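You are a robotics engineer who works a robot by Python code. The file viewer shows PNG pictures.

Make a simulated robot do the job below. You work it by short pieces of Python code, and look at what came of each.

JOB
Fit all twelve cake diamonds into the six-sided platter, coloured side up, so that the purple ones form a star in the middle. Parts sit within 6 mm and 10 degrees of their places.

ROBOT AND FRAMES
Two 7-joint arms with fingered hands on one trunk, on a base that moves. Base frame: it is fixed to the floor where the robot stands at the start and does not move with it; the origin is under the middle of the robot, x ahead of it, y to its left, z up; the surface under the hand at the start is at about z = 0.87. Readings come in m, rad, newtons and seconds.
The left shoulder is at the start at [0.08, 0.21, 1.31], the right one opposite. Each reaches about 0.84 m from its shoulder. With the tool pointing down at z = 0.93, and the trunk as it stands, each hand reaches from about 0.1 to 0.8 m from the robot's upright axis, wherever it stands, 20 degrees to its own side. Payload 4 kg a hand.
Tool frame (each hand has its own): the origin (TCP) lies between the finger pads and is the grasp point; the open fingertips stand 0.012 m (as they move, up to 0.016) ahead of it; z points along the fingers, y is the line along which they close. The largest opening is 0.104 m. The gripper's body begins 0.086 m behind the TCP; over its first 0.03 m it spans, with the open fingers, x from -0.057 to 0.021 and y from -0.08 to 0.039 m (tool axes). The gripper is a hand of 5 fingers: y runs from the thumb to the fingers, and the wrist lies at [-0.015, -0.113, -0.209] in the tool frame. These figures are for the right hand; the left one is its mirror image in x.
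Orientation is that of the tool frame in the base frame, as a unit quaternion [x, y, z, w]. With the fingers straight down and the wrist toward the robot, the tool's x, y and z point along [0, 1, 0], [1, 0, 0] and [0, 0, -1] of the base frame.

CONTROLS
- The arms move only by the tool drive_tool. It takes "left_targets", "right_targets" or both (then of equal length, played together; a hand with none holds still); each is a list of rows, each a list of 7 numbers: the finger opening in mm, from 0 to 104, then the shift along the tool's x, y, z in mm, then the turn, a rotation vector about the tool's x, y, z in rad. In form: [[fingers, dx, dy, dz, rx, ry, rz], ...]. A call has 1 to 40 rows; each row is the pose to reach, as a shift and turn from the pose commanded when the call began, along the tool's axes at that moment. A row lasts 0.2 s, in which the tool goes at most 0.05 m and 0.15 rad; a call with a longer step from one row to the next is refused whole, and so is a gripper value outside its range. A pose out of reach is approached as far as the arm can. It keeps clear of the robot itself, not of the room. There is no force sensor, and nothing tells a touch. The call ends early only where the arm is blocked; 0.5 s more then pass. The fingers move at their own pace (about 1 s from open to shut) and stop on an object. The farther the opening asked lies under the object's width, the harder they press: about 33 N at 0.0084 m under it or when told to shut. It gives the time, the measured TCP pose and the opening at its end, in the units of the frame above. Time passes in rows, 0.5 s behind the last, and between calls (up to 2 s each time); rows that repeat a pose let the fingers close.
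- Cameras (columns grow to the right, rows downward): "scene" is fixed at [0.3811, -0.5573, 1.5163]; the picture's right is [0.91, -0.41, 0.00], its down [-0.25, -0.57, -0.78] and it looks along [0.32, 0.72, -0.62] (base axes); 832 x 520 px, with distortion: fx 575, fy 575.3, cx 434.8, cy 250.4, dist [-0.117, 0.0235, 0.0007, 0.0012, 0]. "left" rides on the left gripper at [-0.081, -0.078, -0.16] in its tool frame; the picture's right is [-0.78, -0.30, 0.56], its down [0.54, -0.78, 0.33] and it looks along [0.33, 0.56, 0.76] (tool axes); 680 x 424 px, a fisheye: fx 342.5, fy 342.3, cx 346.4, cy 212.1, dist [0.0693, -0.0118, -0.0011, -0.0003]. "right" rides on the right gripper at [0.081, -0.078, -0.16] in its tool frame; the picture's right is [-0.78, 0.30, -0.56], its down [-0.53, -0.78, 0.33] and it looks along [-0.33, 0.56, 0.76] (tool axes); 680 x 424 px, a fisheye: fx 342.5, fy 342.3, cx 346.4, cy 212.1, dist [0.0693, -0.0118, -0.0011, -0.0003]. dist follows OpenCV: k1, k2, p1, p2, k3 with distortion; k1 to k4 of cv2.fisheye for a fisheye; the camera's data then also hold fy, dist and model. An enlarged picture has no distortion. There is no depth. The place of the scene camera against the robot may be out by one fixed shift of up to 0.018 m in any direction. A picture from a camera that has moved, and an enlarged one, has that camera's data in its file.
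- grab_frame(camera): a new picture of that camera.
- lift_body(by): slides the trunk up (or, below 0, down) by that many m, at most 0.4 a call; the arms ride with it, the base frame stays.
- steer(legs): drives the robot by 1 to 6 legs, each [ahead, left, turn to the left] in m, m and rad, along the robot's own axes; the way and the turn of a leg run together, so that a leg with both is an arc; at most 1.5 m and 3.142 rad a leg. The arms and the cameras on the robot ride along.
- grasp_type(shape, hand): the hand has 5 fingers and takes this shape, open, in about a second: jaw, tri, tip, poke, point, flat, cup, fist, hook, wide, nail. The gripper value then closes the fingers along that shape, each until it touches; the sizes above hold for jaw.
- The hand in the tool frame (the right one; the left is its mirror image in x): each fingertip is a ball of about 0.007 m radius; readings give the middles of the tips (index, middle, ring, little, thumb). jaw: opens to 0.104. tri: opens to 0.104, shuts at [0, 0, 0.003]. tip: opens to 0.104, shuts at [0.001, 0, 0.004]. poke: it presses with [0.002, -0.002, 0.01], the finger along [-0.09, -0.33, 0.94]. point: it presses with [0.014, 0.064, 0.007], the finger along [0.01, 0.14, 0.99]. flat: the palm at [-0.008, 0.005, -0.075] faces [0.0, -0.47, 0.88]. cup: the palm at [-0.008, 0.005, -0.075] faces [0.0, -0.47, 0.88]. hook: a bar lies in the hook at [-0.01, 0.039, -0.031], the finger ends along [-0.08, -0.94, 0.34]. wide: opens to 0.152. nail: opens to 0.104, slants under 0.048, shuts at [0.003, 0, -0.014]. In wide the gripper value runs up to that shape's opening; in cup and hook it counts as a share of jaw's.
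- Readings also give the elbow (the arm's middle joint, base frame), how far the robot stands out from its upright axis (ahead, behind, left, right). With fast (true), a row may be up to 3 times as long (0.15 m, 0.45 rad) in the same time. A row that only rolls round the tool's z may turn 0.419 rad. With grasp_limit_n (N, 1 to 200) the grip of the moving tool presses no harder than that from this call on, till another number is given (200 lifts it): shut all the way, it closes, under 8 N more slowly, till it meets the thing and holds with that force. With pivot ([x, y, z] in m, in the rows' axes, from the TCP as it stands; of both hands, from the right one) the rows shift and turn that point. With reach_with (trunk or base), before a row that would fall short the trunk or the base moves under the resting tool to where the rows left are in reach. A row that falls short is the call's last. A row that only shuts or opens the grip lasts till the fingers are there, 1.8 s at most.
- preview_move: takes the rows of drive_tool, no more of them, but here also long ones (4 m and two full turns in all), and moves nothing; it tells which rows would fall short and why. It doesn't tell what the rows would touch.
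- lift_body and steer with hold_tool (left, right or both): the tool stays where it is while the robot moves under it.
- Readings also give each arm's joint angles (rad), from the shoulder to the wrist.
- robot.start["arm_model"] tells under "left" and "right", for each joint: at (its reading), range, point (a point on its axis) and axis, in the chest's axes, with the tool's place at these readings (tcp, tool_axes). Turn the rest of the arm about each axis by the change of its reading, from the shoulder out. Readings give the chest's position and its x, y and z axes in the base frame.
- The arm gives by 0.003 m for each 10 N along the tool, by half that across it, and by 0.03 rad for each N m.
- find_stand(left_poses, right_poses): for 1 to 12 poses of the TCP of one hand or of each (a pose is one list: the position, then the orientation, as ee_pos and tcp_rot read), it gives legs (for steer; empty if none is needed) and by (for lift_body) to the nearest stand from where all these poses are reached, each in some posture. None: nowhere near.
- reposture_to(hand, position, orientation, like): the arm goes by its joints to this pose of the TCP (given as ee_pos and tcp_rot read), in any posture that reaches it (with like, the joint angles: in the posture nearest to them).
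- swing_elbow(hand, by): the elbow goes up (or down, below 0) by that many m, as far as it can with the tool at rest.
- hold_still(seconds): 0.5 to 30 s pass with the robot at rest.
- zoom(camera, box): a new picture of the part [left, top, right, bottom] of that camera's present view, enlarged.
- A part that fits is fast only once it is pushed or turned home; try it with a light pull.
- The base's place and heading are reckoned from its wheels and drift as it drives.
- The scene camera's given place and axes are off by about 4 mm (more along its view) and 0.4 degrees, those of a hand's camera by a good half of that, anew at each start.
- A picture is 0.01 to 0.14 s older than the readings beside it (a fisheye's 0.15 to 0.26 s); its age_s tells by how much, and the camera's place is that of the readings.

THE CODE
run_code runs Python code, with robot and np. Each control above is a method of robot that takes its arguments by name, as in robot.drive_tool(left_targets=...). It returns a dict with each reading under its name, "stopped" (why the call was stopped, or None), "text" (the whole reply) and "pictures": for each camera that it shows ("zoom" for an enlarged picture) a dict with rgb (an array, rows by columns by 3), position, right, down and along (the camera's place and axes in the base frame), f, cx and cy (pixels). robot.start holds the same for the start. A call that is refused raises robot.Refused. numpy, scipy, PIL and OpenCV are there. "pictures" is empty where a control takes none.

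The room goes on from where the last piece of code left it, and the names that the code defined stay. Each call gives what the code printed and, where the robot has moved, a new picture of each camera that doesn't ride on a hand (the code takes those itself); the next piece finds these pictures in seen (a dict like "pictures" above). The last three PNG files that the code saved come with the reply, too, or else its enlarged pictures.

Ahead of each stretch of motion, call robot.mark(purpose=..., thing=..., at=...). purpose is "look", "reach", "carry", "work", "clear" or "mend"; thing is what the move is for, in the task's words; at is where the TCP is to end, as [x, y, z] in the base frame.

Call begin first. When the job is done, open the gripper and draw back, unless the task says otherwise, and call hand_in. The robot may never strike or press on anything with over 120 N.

Request:
begin()

```text
The code runs in /workdir/runs/start0.
clock: 0.0
left_ee_pos: [0.5393, 0.2489, 1.1816]
left_tcp_rot: [0.707, 0.707, -0.001, -0.001]
left_grip_width: 0.104
left_shape: jaw
left_fingertips: [[-0.0055, 0.0587, 0.0026], [0.0105, 0.059, 0.0035], [0.0276, 0.0602, 0.0004], [0.043, 0.0568, -0.0193], [0.0002, -0.0592, 0.0019]]
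left_joint angles: [0.433, 0.979, -0.358, 1.738, 0.405, -1.974, 0.169]
left_elbow: [0.2944, 0.3153, 1.1292]
right_ee_pos: [0.4159, -0.1029, 1.0927]
right_tcp_rot: [0.707, 0.707, -0.001, 0.0]
right_grip_width: 0.1035
right_shape: jaw
right_fingertips: [[0.0066, 0.0584, 0.0029], [-0.0106, 0.0594, 0.0042], [-0.0283, 0.0593, -0.0006], [-0.0433, 0.056, -0.0186], [-0.0001, -0.0594, 0.002]]
right_joint angles: [-0.496, 0.45, 0.11, 2.197, -0.304, -2.012, 0.161]
right_elbow: [0.1749, -0.1554, 1.0299]
trunk travel left (down, up): [-0.685, 0.155]
robot x, y, heading: [0.0025, 0.0023, 0.002]
stands out: [0.616, 0.27, 0.379, 0.297]
chest position: [0.004, 0.0007, 1.3088]
chest axes: [[1.0, 0.0, -0.0025], [0.0, 1.0, -0.0006], [0.0025, 0.0006, 1.0]]
at 0 s; pictures: scene
```

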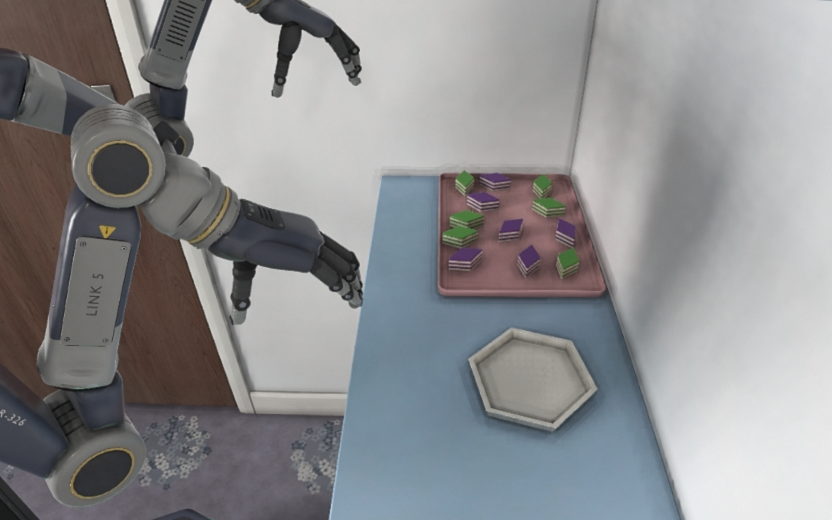

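```python
import numpy as np, cv2
from PIL import Image
print(robot.start.keys())
for k,v in robot.start['pictures'].items():
    print(k,{a:(b if a!='rgb' else b.shape) for a,b in v.items()})
print(robot.start['arm_model'])
z1=robot.zoom(camera='scene',box=[425,160,625,305])
z2=robot.zoom(camera='scene',box=[450,310,620,440])
for z in (z1,z2):
    print(z['text'])
    print({a:(b if a!='rgb' else b.shape) for a,b in z['pictures']['zoom'].items()})
```

```text
dict_keys(['stopped', 'text', 'clock', 'left_ee_pos', 'left_tcp_rot', 'left_grip_width', 'left_shape', 'left_fingertips', 'left_joint angles', 'left_elbow', 'right_ee_pos', 'right_tcp_rot', 'right_grip_width', 'right_shape', 'right_fingertips', 'right_joint angles', 'right_elbow', 'trunk travel left (down, up)', 'robot x, y, heading', 'stands out', 'chest position', 'chest axes', 'pictures', 'arm_model'])
scene {'position': array([ 0.3811, -0.5573,  1.5163]), 'right': array([ 0.9129, -0.4082,  0.    ]), 'down': array([-0.2535, -0.5668, -0.7839]), 'along': array([ 0.32  ,  0.7156, -0.6209]), 'f': 575.0, 'cx': 434.8, 'cy': 250.4, 'fy': 575.3, 'dist': array([-0.117 ,  0.0235,  0.0007,  0.0012,  0.    ]), 'model': 'radial', 'age_s': 0.031, 'rgb': (520, 832, 3)}
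right {'position': array([ 0.338 , -0.0202,  1.2551]), 'right': array([ 0.2965, -0.775 ,  0.5582]), 'down': array([-0.7774, -0.5353, -0.3302]), 'along': array([ 0.5547, -0.336 , -0.7612]), 'f': 342.5, 'cx': 346.4, 'cy': 212.1, 'fy': 342.3, 'dist': array([ 0.0693, -0.0118, -0.0011, -0.0003]), 'model': 'fisheye', 'age_s': 0.236, 'rgb': (424, 680, 3)}
left {'position': array([0.463 , 0.1674, 1.3418]), 'right': array([-0.2972, -0.7761, -0.5562]), 'down': array([-0.7775,  0.5349, -0.3309]), 'along': array([ 0.5543,  0.334 , -0.7623]), 'f': 342.5, 'cx': 346.4, 'cy': 212.1, 'fy': 342.3, 'dist': array([ 0.0693, -0.0118, -0.0011, -0.0003]), 'model': 'fisheye', 'age_s': 0.181, 'rgb': (424, 680, 3)}
{'left': {'at': [0.43249, 0.97983, -0.35762, 1.73748, 0.40492, -1.97414, 0.17017], 'range': [[-1.8675, 1.8675], [-1.15192, 2.16421], [-2.56563, 2.56563], [0.03491, 2.56563], [-2.86234, 2.86234], [-2.00713, 2.00713], [-3.00197, 3.00197]], 'point': [[0.0766, 0.2091, 0.0704], [0.0767, 0.2092, 0.0004], [0.1447, 0.2405, -0.0495], [0.291, 0.3157, -0.1817], [0.3205, 0.2942, -0.0907], [0.4194, 0.2624, 0.0849], [0.4617, 0.2624, 0.0291]], 'axis': [[-0.0025, -0.0006, 1.0], [0.4191, -0.9079, 0.0005], [-0.7553, -0.3484, 0.555], [0.2163, -0.932, -0.2907], [-0.4847, 0.1559, -0.8607], [-0.1351, -0.9855, -0.1025], [-0.6046, 0.0, 0.7965]], 'slides': [False, False, False, False, False, False, False], 'tcp': [0.5336, 0.2474, -0.1239], 'tool_axes': [[0.0002, 1.0, 0.0001], [1.0, -0.0002, 0.0035], [0.0035, 0.0001, -1.0]]}, 'right': {'at': [-0.49498, 0.45064, 0.10926, 2.19754, -0.30456, -2.01149, 0.1604], 'range': [[-1.8675, 1.8675], [-1.15192, 2.16421], [-2.56563, 2.56563], [0.03491, 2.56563], [-2.86234, 2.86234], [-2.00713, 2.00713], [-3.00197, 3.00197]], 'point': [[0.0766, -0.2109, 0.0702], [0.0767, -0.2108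, 0.0002], [0.1114, -0.1921, -0.0808], [0.1756, -0.1552, -0.2783], [0.203, -0.1485, -0.1843], [0.2954, -0.119, -0.0049], [0.3377, -0.119, -0.0606]], 'axis': [[0.0025, 0.0006, -1.0], [0.475, -0.88, 0.0006], [0.3856, 0.2075, -0.8991], [0.3859, -0.9213, -0.0471], [0.4527, 0.1446, 0.8798], [0.1271, -0.9871, 0.0968], [0.605, -0.0002, -0.7962]], 'slides': [False, False, False, False, False, False, False], 'tcp': [0.4097, -0.104, -0.2136], 'tool_axes': [[0.0, 1.0, -0.0002], [1.0, 0.0, 0.004], [0.004, -0.0002, -1.0]]}}
3.52 times; it has an f, cx and cy of its own
{'position': array([ 0.3811, -0.5573,  1.5163]), 'right': array([ 0.9129, -0.4082,  0.    ]), 'down': array([-0.2535, -0.5668, -0.7839]), 'along': array([ 0.32  ,  0.7156, -0.6209]), 'f': 2026.7, 'cx': 93.1, 'cy': 323.5, 'age_s': 0.031, 'rgb': (518, 832, 3)}
3.86 times; it has an f, cx and cy of its own
{'position': array([ 0.3811, -0.5573,  1.5163]), 'right': array([ 0.9129, -0.4082,  0.    ]), 'down': array([-0.2535, -0.5668, -0.7839]), 'along': array([ 0.32  ,  0.7156, -0.6209]), 'f': 2219.0, 'cx': 21.0, 'cy': -230.3, 'age_s': 0.031, 'rgb': (518, 832, 3)}
at 0 s; pictures: 002_zoom.png, 003_zoom.png
```

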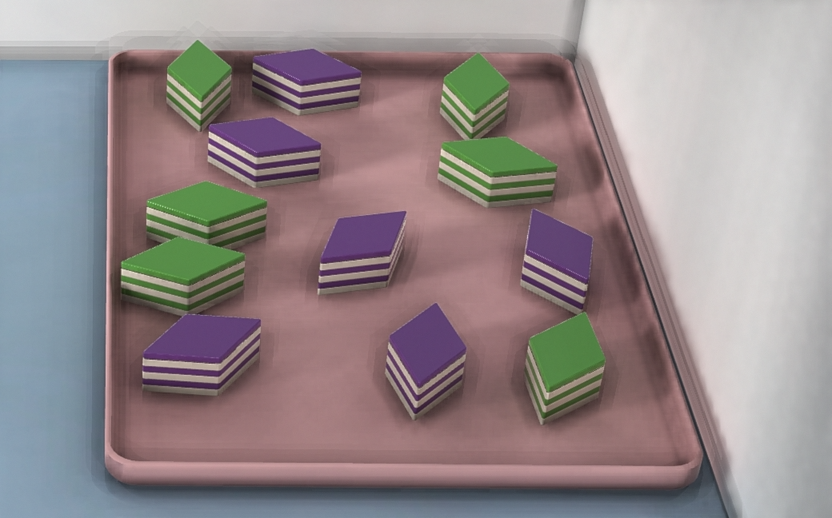

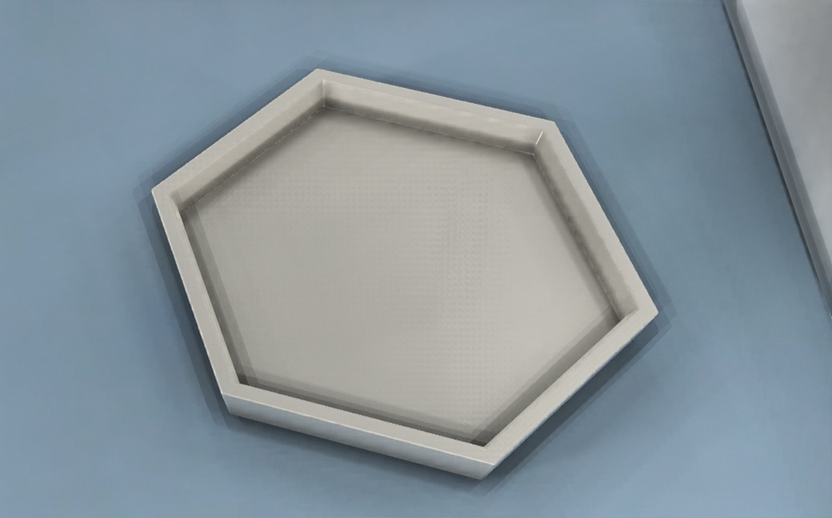

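```python
P0={}
for c in ('left','right'):
    r=robot.grab_frame(camera=c)
    P0[c]=r['pictures'][c]
    Image.fromarray(P0[c]['rgb']).resize((1360,848),Image.LANCZOS).save(f'{c}0.png')
```

```text
at 0 s; pictures: left0.png, right0.png
```

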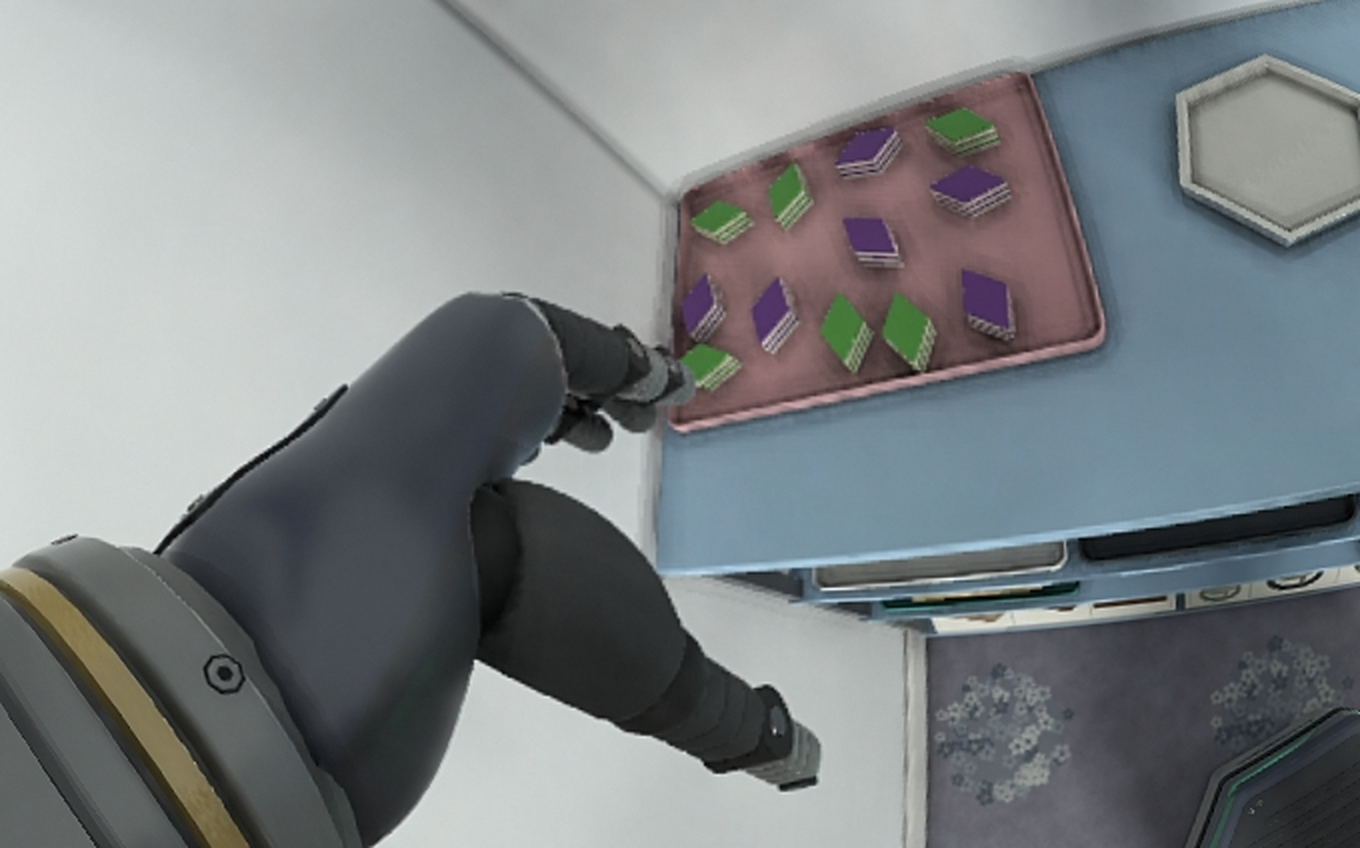

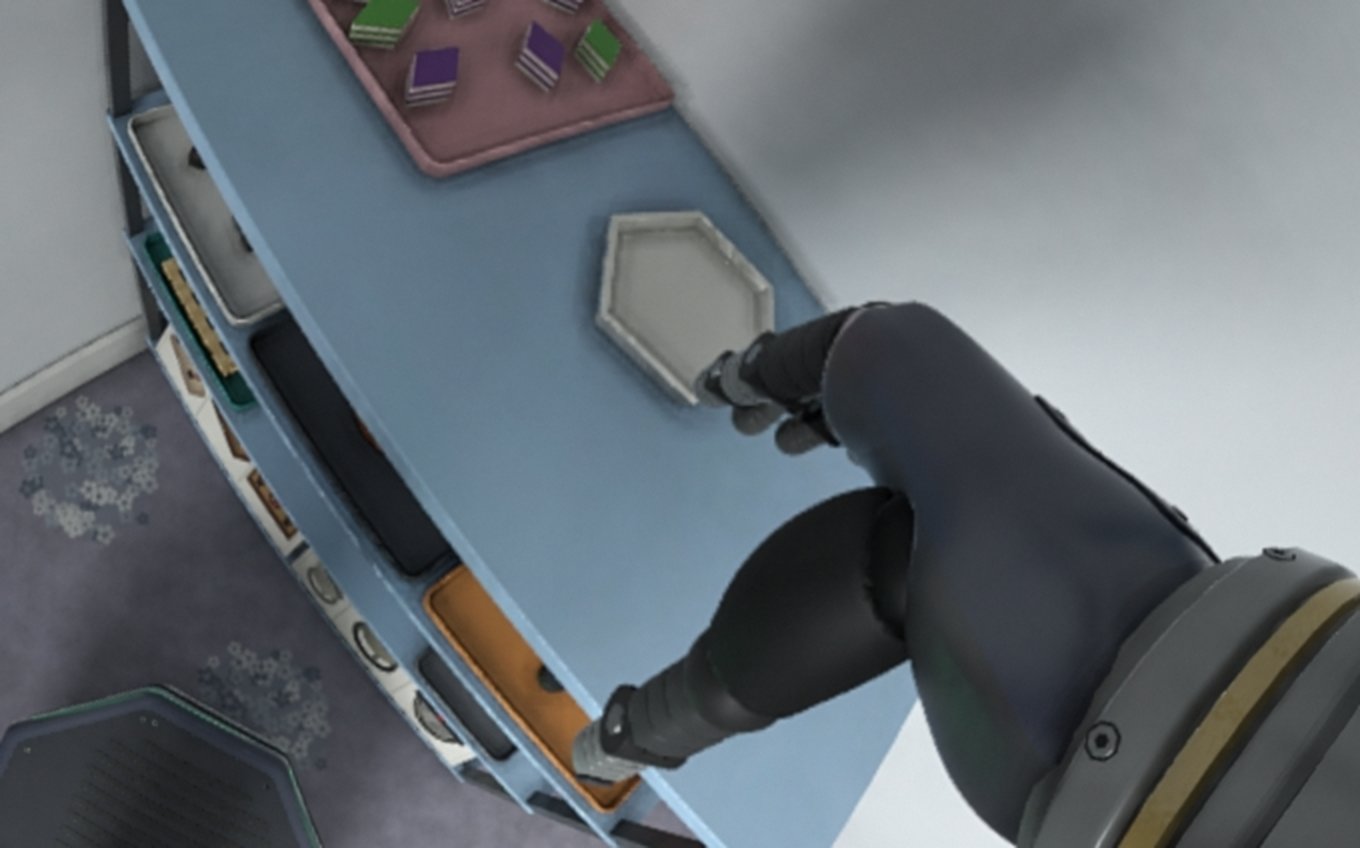

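```python
def zoom(cam,box,name=None):
    r=robot.zoom(camera=cam,box=[int(b) for b in box]); p=r['pictures']['zoom']
    if name: Image.fromarray(p['rgb']).save(name+'.png')
    return p
def ray(p,uv):
    uv=np.atleast_2d(np.array(uv,float))
    if 'dist' in p and p.get('model'):
        K=np.array([[p['f'],0,p['cx']],[0,p.get('fy',p['f']),p['cy']],[0,0,1.]])
        if p['model']=='fisheye': n=cv2.fisheye.undistortPoints(uv[:,None,:],K,np.array(p['dist'],float))[:,0]
        else: n=cv2.undistortPoints(uv[:,None,:],K,np.array(p['dist'],float))[:,0]
    else: n=(uv-[p['cx'],p['cy']])/p['f']
    d=n[:,:1]*p['right']+n[:,1:]*p['down']+p['along']
    return d/np.linalg.norm(d,axis=1,keepdims=True)
def onz(p,uv,z):
    d=ray(p,uv); t=(z-p['position'][2])/d[:,2]
    return p['position']+d*t[:,None]
def proj(p,X):
    X=np.atleast_2d(np.array(X,float))-p['position']
    c=np.stack([X@p['right'],X@p['down'],X@p['along']],1)
    if 'dist' in p and p.get('model'):
        K=np.array([[p['f'],0,p['cx']],[0,p.get('fy',p['f']),p['cy']],[0,0,1.]])
        if p['model']=='fisheye': return cv2.fisheye.projectPoints(c[:,None,:],np.zeros(3),np.zeros(3),K,np.array(p['dist'],float))[0][:,0]
        return cv2.projectPoints(c,np.zeros(3),np.zeros(3),K,np.array(p['dist'],float))[0][:,0]
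    return c[:,:2]/c[:,2:]*p['f']+[p['cx'],p['cy']]
def tri(obs):
    A=np.zeros((3,3));b=np.zeros(3);L=[]
    for p,uv in obs:
        d=ray(p,uv)[0];M=np.eye(3)-np.outer(d,d);A+=M;b+=M@p['position'];L.append((M,p['position']))
    X=np.linalg.solve(A,b)
    return X,[round(float(np.linalg.norm(M@(X-o)))*1000,1) for M,o in L]
S_tray=z1['pictures']['zoom'];S_pl=z2['pictures']['zoom']
L_tray=zoom('left',[320,25,570,225],'L_tray')
L_pl=zoom('left',[570,15,680,135],'L_pl')
R_pl=zoom('right',[285,95,410,210],'R_pl')
for p in (L_tray,L_pl,R_pl): print({a:(b if a!='rgb' else b.shape) for a,b in p.items()})
```

```text
{'position': array([0.463 , 0.1674, 1.3418]), 'right': array([-0.2972, -0.7761, -0.5562]), 'down': array([-0.7775,  0.5349, -0.3309]), 'along': array([ 0.5543,  0.334 , -0.7623]), 'f': 753.5, 'cx': 63.1, 'cy': 582.0, 'age_s': 0.181, 'rgb': (680, 680, 3)}
{'position': array([0.463 , 0.1674, 1.3418]), 'right': array([-0.2972, -0.7761, -0.5562]), 'down': array([-0.7775,  0.5349, -0.3309]), 'along': array([ 0.5543,  0.334 , -0.7623]), 'f': 842.8, 'cx': -633.1, 'cy': 837.0, 'age_s': 0.181, 'rgb': (680, 680, 3)}
{'position': array([ 0.338 , -0.0202,  1.2551]), 'right': array([ 0.2965, -0.775 ,  0.5582]), 'down': array([-0.7774, -0.5353, -0.3302]), 'along': array([ 0.5547, -0.336 , -0.7612]), 'f': 1788.5, 'cx': 333.8, 'cy': 664.3, 'age_s': 0.236, 'rgb': (680, 680, 3)}
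at 0 s; pictures: L_tray.png, L_pl.png, R_pl.png
```

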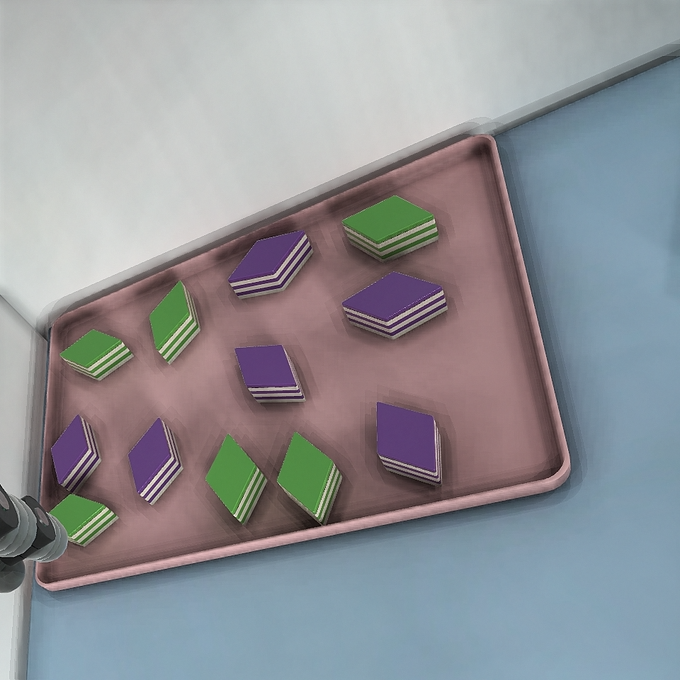

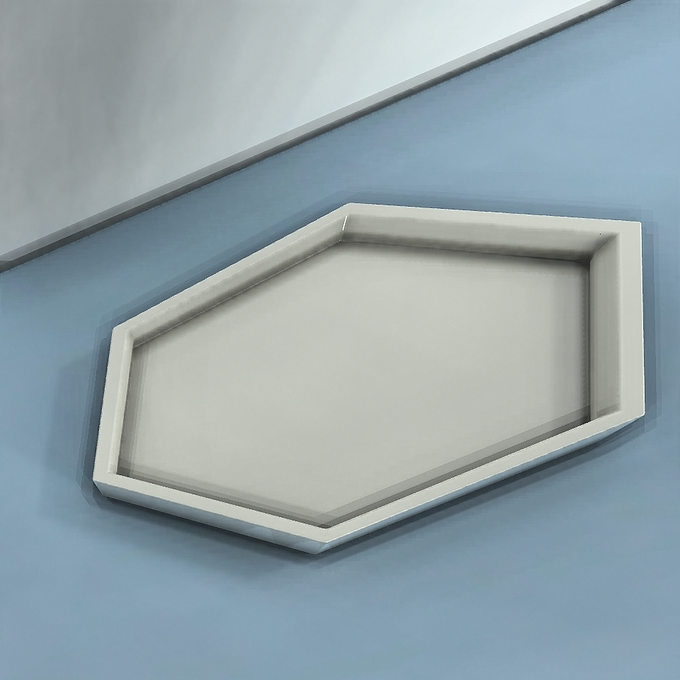

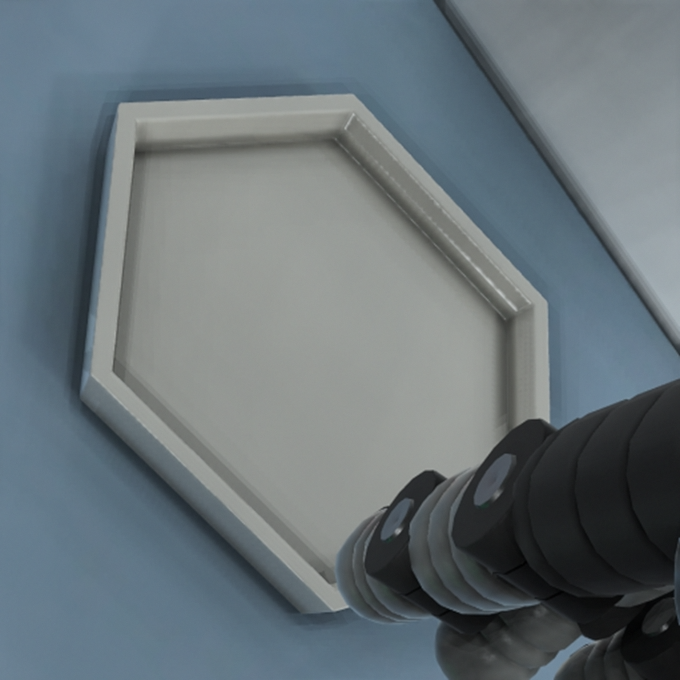

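```python
np.set_printoptions(precision=4,suppress=True,linewidth=150)
So=[(318,69),(554,121),(657,313),(494,465),(222,394),(152,190)]
Lo=[(113,328),(349,203),(640,222),(644,416),(325,543),(93,480)]
Ro=[(119,103),(354,94),(548,303),(90,374)]
print(onz(S_pl,So,0.89));print(onz(L_pl,Lo,0.89));print(onz(R_pl,Ro,0.89))
```

```text
[[ 0.7328 -0.0535  0.89  ]
 [ 0.8007 -0.1136  0.89  ]
 [ 0.7814 -0.203   0.89  ]
 [ 0.6956 -0.2313  0.89  ]
 [ 0.6277 -0.1709  0.89  ]
 [ 0.6464 -0.0818  0.89  ]]
[[ 0.7888 -0.1222  0.89  ]
 [ 0.7714 -0.211   0.89  ]
 [ 0.6863 -0.2405  0.89  ]
 [ 0.6175 -0.1807  0.89  ]
 [ 0.6352 -0.0922  0.89  ]
 [ 0.7205 -0.0628  0.89  ]]
[[ 0.7225 -0.058   0.89  ]
 [ 0.791  -0.118   0.89  ]
 [ 0.7727 -0.2067  0.89  ]
 [ 0.6364 -0.087   0.89  ]]
at 0 s; pictures: none, as the robot has not moved
```

```python
print('table edge',onz(seen['scene'] if 'scene' in seen else robot.start['pictures']['scene'],[(381,176),(330,518),(570,172),(679,515)],0.87))
Sa=zoom('scene',[440,225,580,290],'Sa')
La=zoom('left',[455,45,520,115],'La')
Lb=zoom('left',[400,130,520,195],'Lb')
for p in (Sa,La,Lb): print({a:(b if a!='rgb' else b.shape) for a,b in p.items() if a in('f','cx','cy','rgb')})
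```

```text
table edge [[ 0.7137  0.4728  0.87  ]
 [ 0.3986 -0.2194  0.87  ]
 [ 1.1005  0.3203  0.87  ]
 [ 0.7718 -0.3876  0.87  ]]
{'f': 3392.2, 'cx': -30.8, 'cy': 217.1, 'rgb': (518, 832, 3)}
{'f': 2536.7, 'cx': -826.9, 'cy': 1434.1, 'rgb': (680, 680, 3)}
{'f': 1715.9, 'cx': -270.8, 'cy': 608.2, 'rgb': (680, 680, 3)}
at 0 s; pictures: Sa.png, La.png, Lb.png
```

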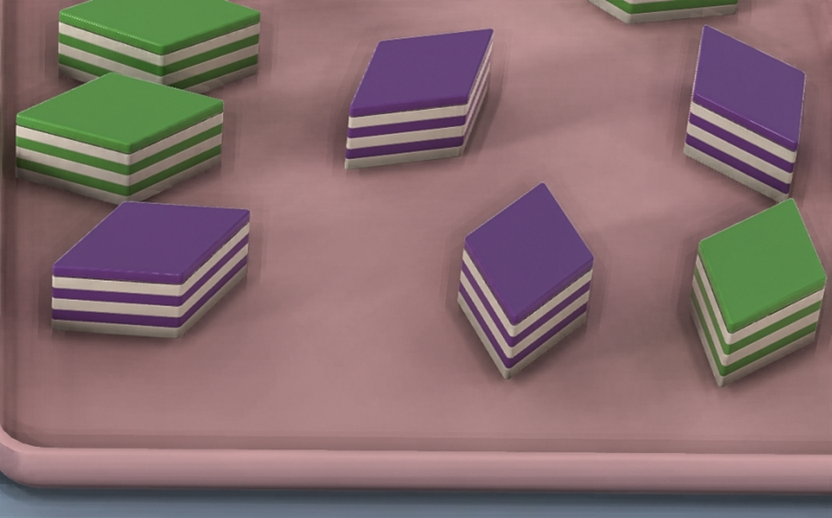

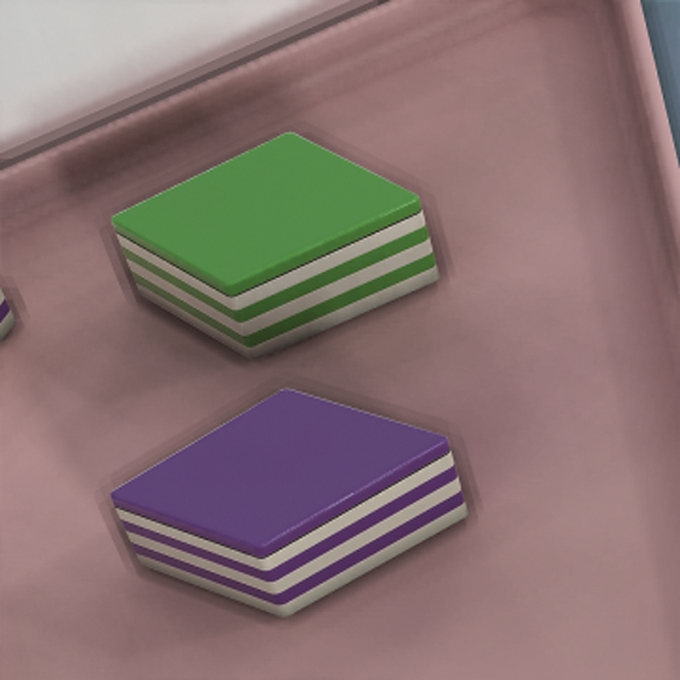

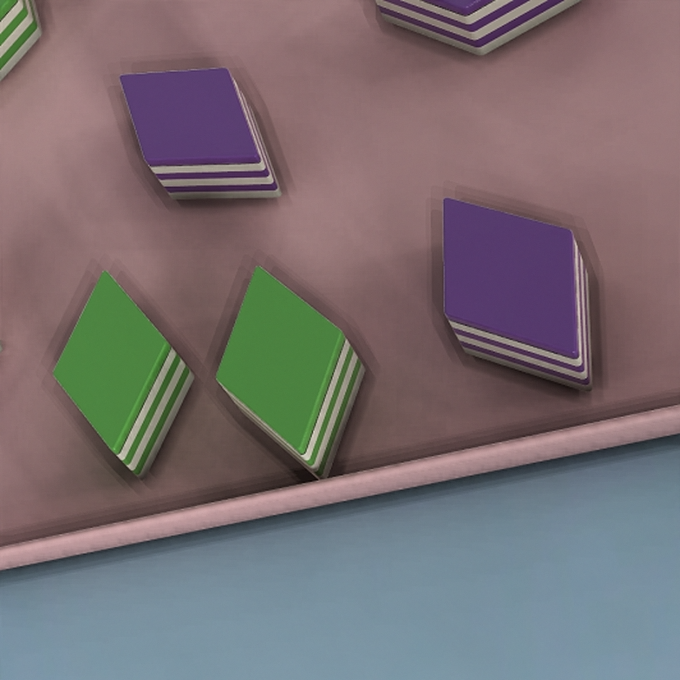

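```python
from scipy.optimize import least_squares
from scipy.spatial.transform import Rotation as Rot
from scipy import ndimage as ndi
# rough list from the left picture
uvL={'G1':(390,217),'P1':(394,295),'P2':(269,256),'P3':(266,366),'P4':(406,437),'G2':(306,472),'G3':(232,474),'G4':(170,316),'G5':(92,349),'P5':(150,455),'P6':(70,450),'G6':(80,513)}
rough={k:onz(L_tray,v,0.897)[0] for k,v in uvL.items()}
scene0=robot.start['pictures']['scene']
def zoom_at(cam,full,X,half,name=None):
    uv=proj(full,X)[0];H,W=full['rgb'].shape[:2]
    hx,hy=(half*1.6,half) if cam=='scene' else (half,half)
    x0=int(np.clip(uv[0]-hx,0,W-2*hx));y0=int(np.clip(uv[1]-hy,0,H-2*hy))
    return zoom(cam,[x0,y0,x0+2*hx,y0+2*hy],name)
ZL={};ZS={}
for k,X in rough.items():
    ZL[k]=zoom_at('left',P0['left'],X,45)
    ZS[k]=zoom_at('scene',scene0,X+[0.011,0.008,0],43)
    print(k,X,ZL[k]['f'],ZS[k]['f'])
def tile(ims,n,s):
    ims=[cv2.resize(i,s,interpolation=cv2.INTER_AREA) for i in ims]
    while len(ims)%n: ims.append(np.zeros_like(ims[0]))
    return np.vstack([np.hstack(ims[i:i+n]) for i in range(0,len(ims),n)])
Image.fromarray(tile([ZL[k]['rgb'] for k in ZL],4,(340,340))).save('t.png')
```

```text
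G1 [0.886  0.0293 0.897 ] 1872.1 3419.6
P1 [0.8267 0.061  0.897 ] 1981.8 3438.0
P2 [0.9299 0.1042 0.897 ] 2065.1 3416.0
P3 [0.8425 0.152  0.897 ] 2264.9 3438.0
P4 [0.7288 0.1103 0.897 ] 2085.0 3452.8
G2 [0.7478 0.1703 0.897 ] 2295.6 3456.5
G3 [0.7804 0.2116 0.897 ] 2412.1 3449.0
G4 [0.946  0.1889 0.897 ] 2254.8 3416.0
G5 [0.9744 0.258  0.897 ] 2359.7 3405.1
P5 [0.8388 0.2565 0.897 ] 2470.8 3438.0
P6 [0.8942 0.3136 0.897 ] 2495.1 3419.6
G6 [0.8327 0.3273 0.897 ] 2536.7 3434.3
at 0 s; pictures: t.png
```

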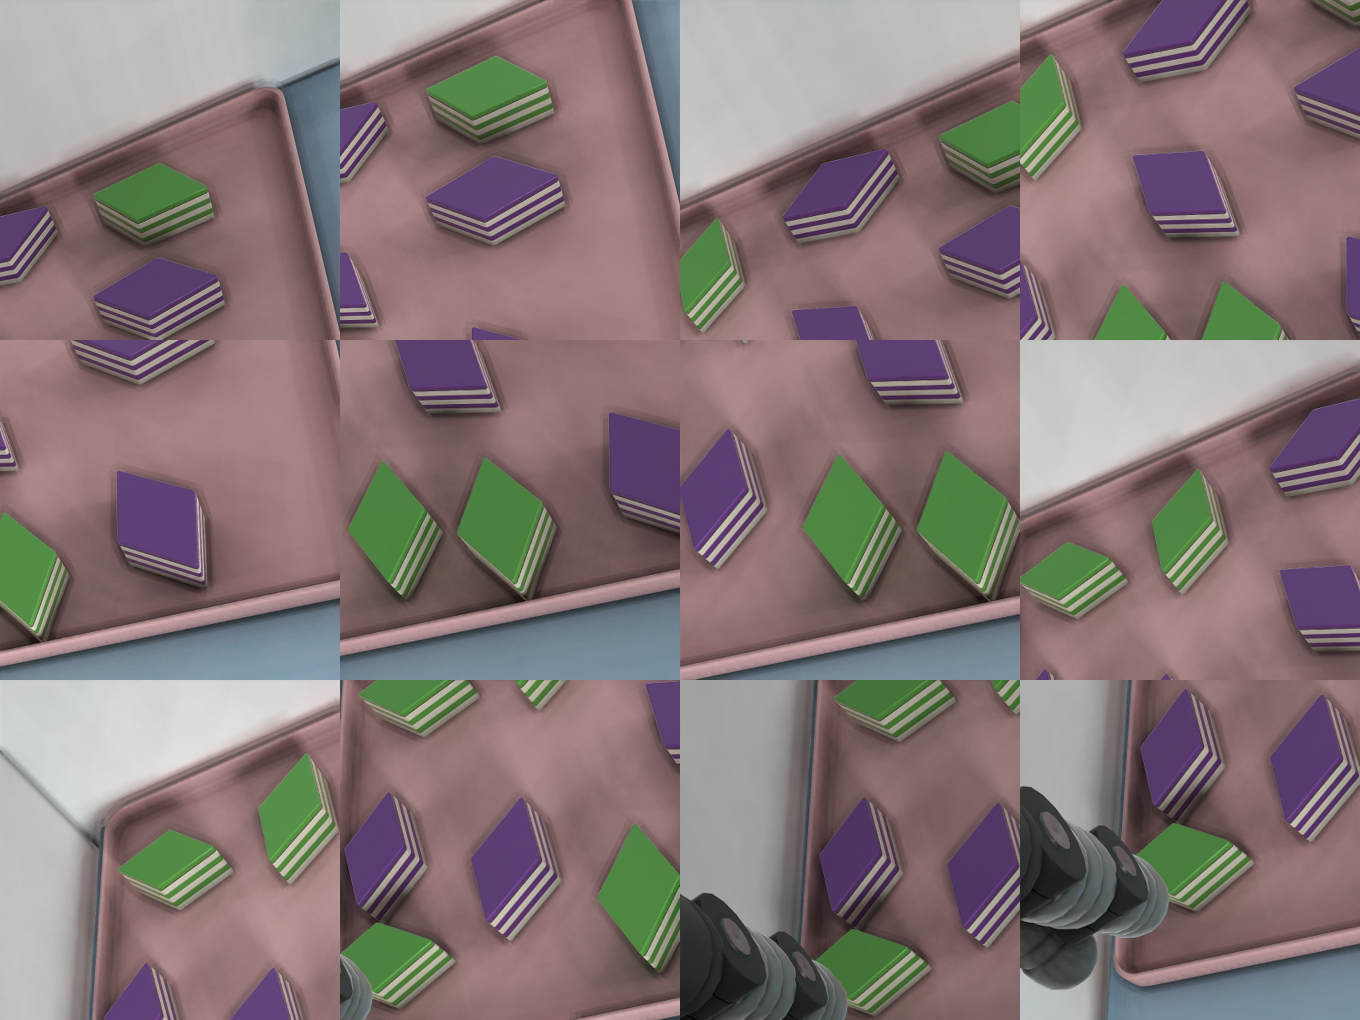

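```python
def colmask(rgb,col):
    f=cv2.GaussianBlur(rgb.astype(np.float32),(0,0),0.8)+1
    r,g,b=f[...,0],f[...,1],f[...,2]
    if col=='G': return (g/r>1.28)&(g/b>1.35)
    return (b/g>1.38)&(b/r>1.08)
def topmask(p,col,X,k=None):
    m=colmask(p['rgb'],col).astype(np.uint8)
    dist=np.linalg.norm(np.array(X)-p['position']); px=p['f']/dist/1000
    k=k or int(px*7)|1
    ker=cv2.getStructuringElement(cv2.MORPH_ELLIPSE,(k,k))
    o=cv2.morphologyEx(m,cv2.MORPH_OPEN,ker)
    lab,n=ndi.label(o); uv=proj(p,X)[0]
    if n==0: return None
    cs=np.array(ndi.center_of_mass(o,lab,range(1,n+1)))[:,::-1]
    i=np.argmin(np.linalg.norm(cs-uv,axis=1))+1
    return (lab==i).astype(np.uint8)
def contour(m):
    c=max(cv2.findContours(m,cv2.RETR_EXTERNAL,cv2.CHAIN_APPROX_NONE)[0],key=len)[:,0].astype(float)
    return c
def rh(x,y,yaw,a,z,ang=np.pi/6):
    l=a*np.cos(ang);s=a*np.sin(ang);c,sn=np.cos(yaw),np.sin(yaw)
    q=np.array([[l,0],[0,s],[-l,0],[0,-s]])@np.array([[c,sn],[-sn,c]])+[x,y]
    return np.c_[q,np.full(4,z)]
def hull_sd(pts2,c):
    h=cv2.convexHull(pts2.astype(np.float32),returnPoints=False)[:,0];h=pts2[h]
    e=np.roll(h,-1,0)-h;n=np.stack([e[:,1],-e[:,0]],1);n/=np.linalg.norm(n,axis=1,keepdims=True)+1e-12
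    if ((h.mean(0)-h[0])@n[0])>0:n=-n
    return ((c[:,None,:]-h[None])*n[None]).sum(2).max(1)
TL=0.004
def slab_res(p,c,x,y,yaw,a,z,tl=None):
    tl=TL if tl is None else tl
    P=proj(p,np.vstack([rh(x,y,yaw,a,z),rh(x,y,yaw,a,z-tl)]))
    return hull_sd(P,c)+0.5
def fit_one(p,c,z,a=None):
    W=onz(p,c,z-TL/2)[:,:2];m=W.mean(0);w,v=np.linalg.eigh(np.cov((W-m).T));yaw=np.arctan2(v[1,1],v[0,1])
    f=lambda t:slab_res(p,c,t[0],t[1],t[2],t[3] if a is None else a,z)
    r=least_squares(f,[m[0],m[1],yaw]+([0.038] if a is None else []),loss='cauchy',f_scale=1.0,x_scale=[1e-3,1e-3,0.03]+([1e-3] if a is None else []))
    return r.x,np.median(np.abs(r.fun))
CL={};CS={};FL={};FS={};ims=[]
for k,X in rough.items():
    CL[k]=contour(topmask(ZL[k],k[0],X))[::2];CS[k]=contour(topmask(ZS[k],k[0],X+[0.011,0.008,0]))[::2]
    FL[k],e1=fit_one(ZL[k],CL[k],0.897);FS[k],e2=fit_one(ZS[k],CS[k],0.897)
    print(k,FL[k][:2],round(np.degrees(FL[k][2])%180,1),round(FL[k][3]*1000,1),round(e1,2),'|',FS[k][:2]-FL[k][:2],round(np.degrees(FS[k][2])%180,1),round(FS[k][3]*1000,1),round(e2,2))
    for p,c,t in((ZL[k],CL[k],FL[k]),(ZS[k],CS[k],FS[k])):
        im=p['rgb'].copy()
        for q in c.astype(int): im[q[1],q[0]]=(255,255,0)
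        cv2.polylines(im,[proj(p,rh(*t,0.897)).round().astype(np.int32)],True,(255,0,0),1)
        u=proj(p,[t[0],t[1],0.89])[0].astype(int);im=cv2.getRectSubPix(im,(300,300),(float(u[0]),float(u[1])));ims.append(im)
Image.fromarray(tile(ims,6,(300,300))).save('t.png')
```

```text
G1 [0.8882 0.0313] 40.3 36.2 0.3 | [0.0141 0.0138] 39.7 36.2 0.25
P1 [0.8295 0.0626] 51.7 36.1 0.29 | [0.0143 0.0154] 50.9 35.5 0.37
P2 [0.9336 0.1064] 82.4 36.3 0.25 | [0.0152 0.0134] 82.9 36.2 0.58
P3 [0.845  0.1531] 17.7 36.7 0.38 | [0.0151 0.015 ] 15.7 35.7 0.53
P4 [0.7314 0.1101] 0.8 36.9 0.34 | [0.0135 0.0166] 0.0 35.5 0.31
G2 [0.7498 0.171 ] 162.7 37.2 0.29 | [0.0147 0.0165] 162.5 36.3 0.27
G3 [0.7833 0.2124] 155.8 37.2 0.57 | [0.0153 0.016 ] 155.8 36.0 0.27
G4 [0.9495 0.1896] 136.0 36.5 0.24 | [0.0163 0.0135] 135.5 35.8 0.27
G5 [0.9789 0.2597] 56.4 36.4 0.26 | [0.0174 0.0141] 55.4 35.9 0.27
P5 [0.8409 0.2579] 139.5 36.3 0.27 | [0.0163 0.0154] 139.1 35.3 0.29
P6 [0.8976 0.3149] 141.8 36.2 0.27 | [0.0176 0.0149] 141.6 35.2 0.3
G6 [0.8384 0.3356] 66.2 36.6 0.39 | [0.0175 0.0167] 65.3 36.2 0.33
at 0 s; pictures: t.png
```

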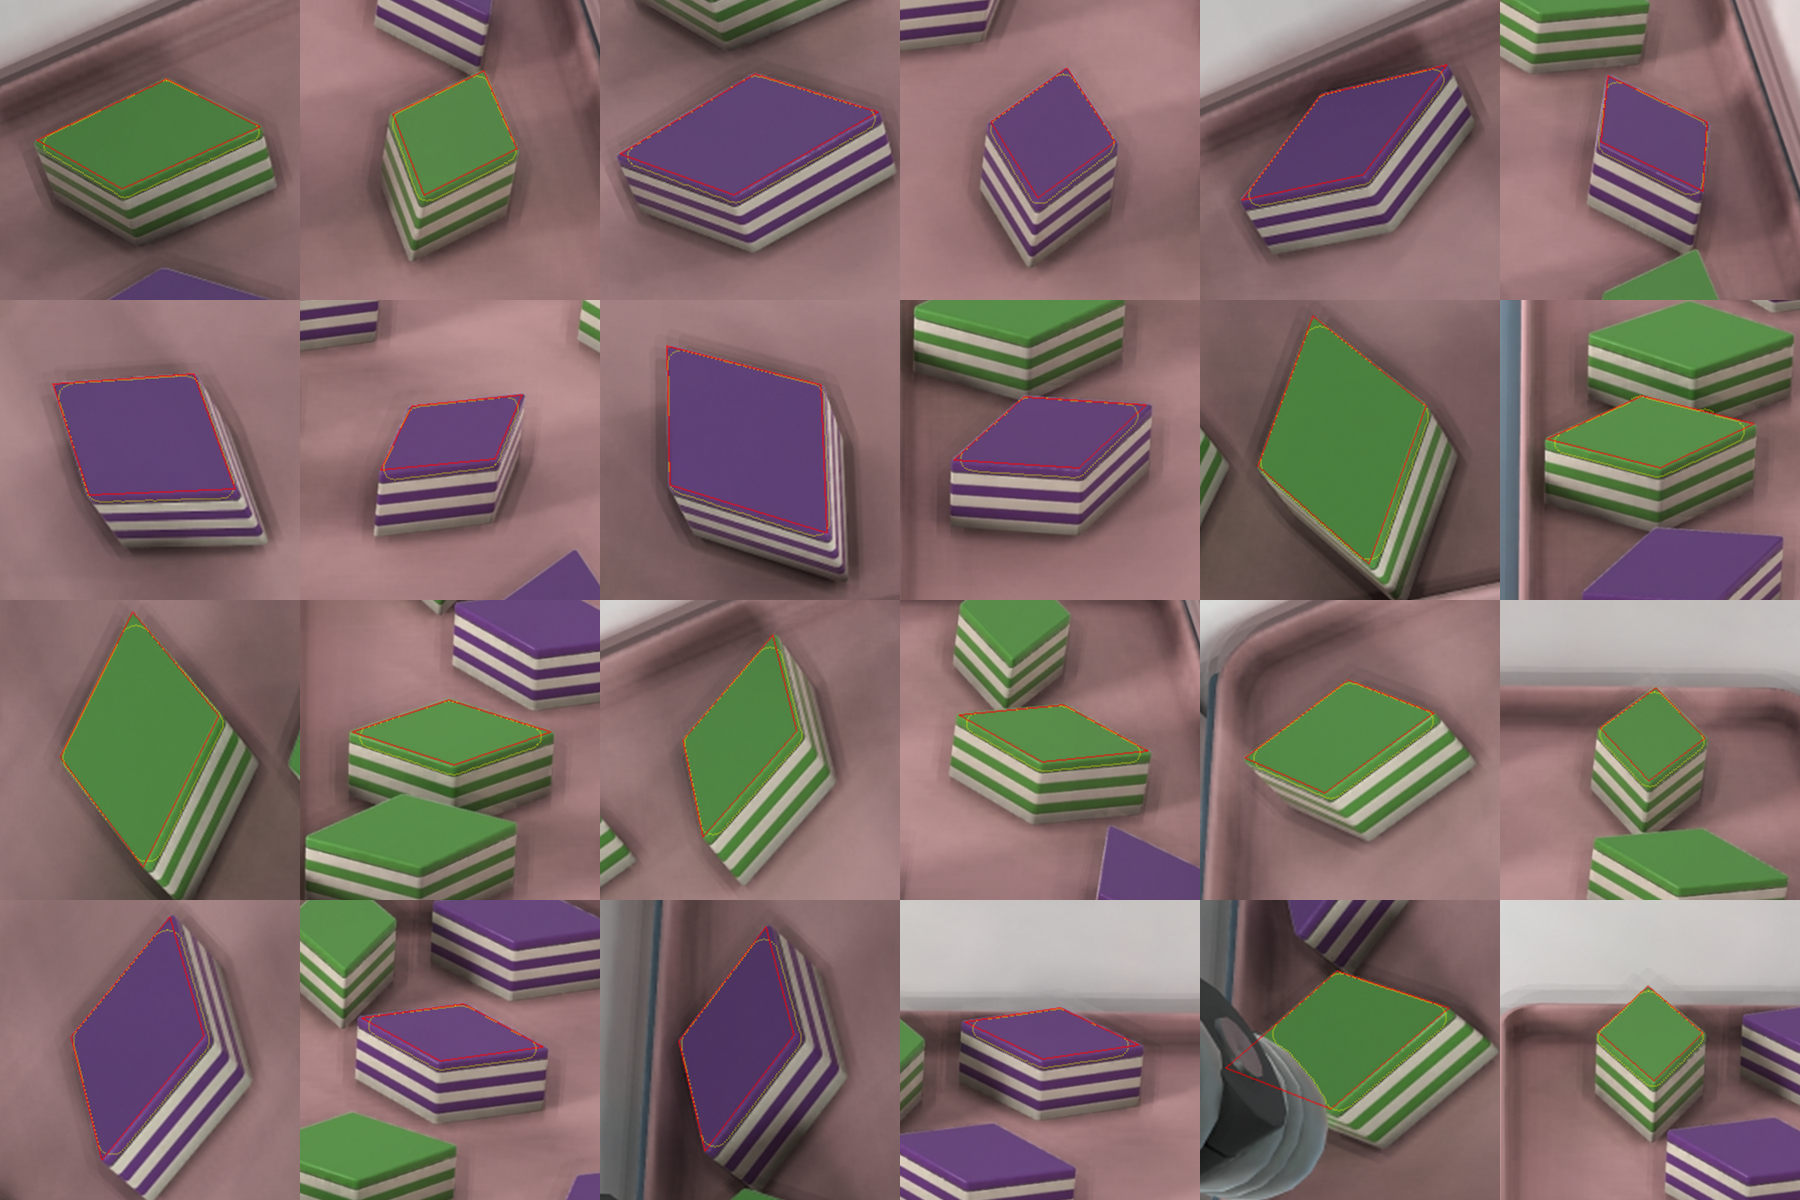

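```python
def vheight(p,top,bot,z):
    X=onz(p,top,z)[0]
    r=least_squares(lambda h:(proj(p,X-[0,0,h[0]])[0]-bot),[0.02]);return round(r.x[0]*1000,1),r.fun.round(1)
for t,b in [((53,266),(53,329)),((180,270),(178,337)),((249,209),(247,266)),((514,314),(508,377)),((592,257),(586,316))]: print(vheight(Sa,t,b,0.897))
for t,b in [((447,436),(468,515)),((264,546),(286,617)),((418,197),(438,278)),((230,285),(251,358))]: print(vheight(La,t,b,0.897))
Sp=zoom('scene',[463,322,603,410],'Sp1');Sp2=zoom('scene',[463,348,603,436],'Sp2')
Image.fromarray(cv2.resize(Sp['rgb'],None,fx=2,fy=2,interpolation=cv2.INTER_CUBIC)).save('Sp1.png')
Image.fromarray(cv2.resize(Sp2['rgb'],None,fx=2,fy=2,interpolation=cv2.INTER_CUBIC)).save('Sp2.png')
Image.fromarray(cv2.resize(L_pl['rgb'][150:600],None,fx=2.5,fy=2.5,interpolation=cv2.INTER_CUBIC)).save('Lp2.png')
```

```text
(np.float64(23.8), array([-1.2, -0. ]))
(np.float64(25.3), array([-1.3, -0.1]))
(np.float64(21.7), array([-1.6, -0.1]))
(np.float64(23.6), array([-2.1, -0.3]))
(np.float64(22.2), array([-2.5, -0.4]))
(np.float64(25.1), array([ 0.9, -0.3]))
(np.float64(23.9), array([ 4.7, -1.8]))
(np.float64(24.0), array([ 1.2, -0.3]))
(np.float64(22.8), array([ 4.5, -1.6]))
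at 0 s; pictures: Sp1.png, Sp2.png, Lp2.png
```

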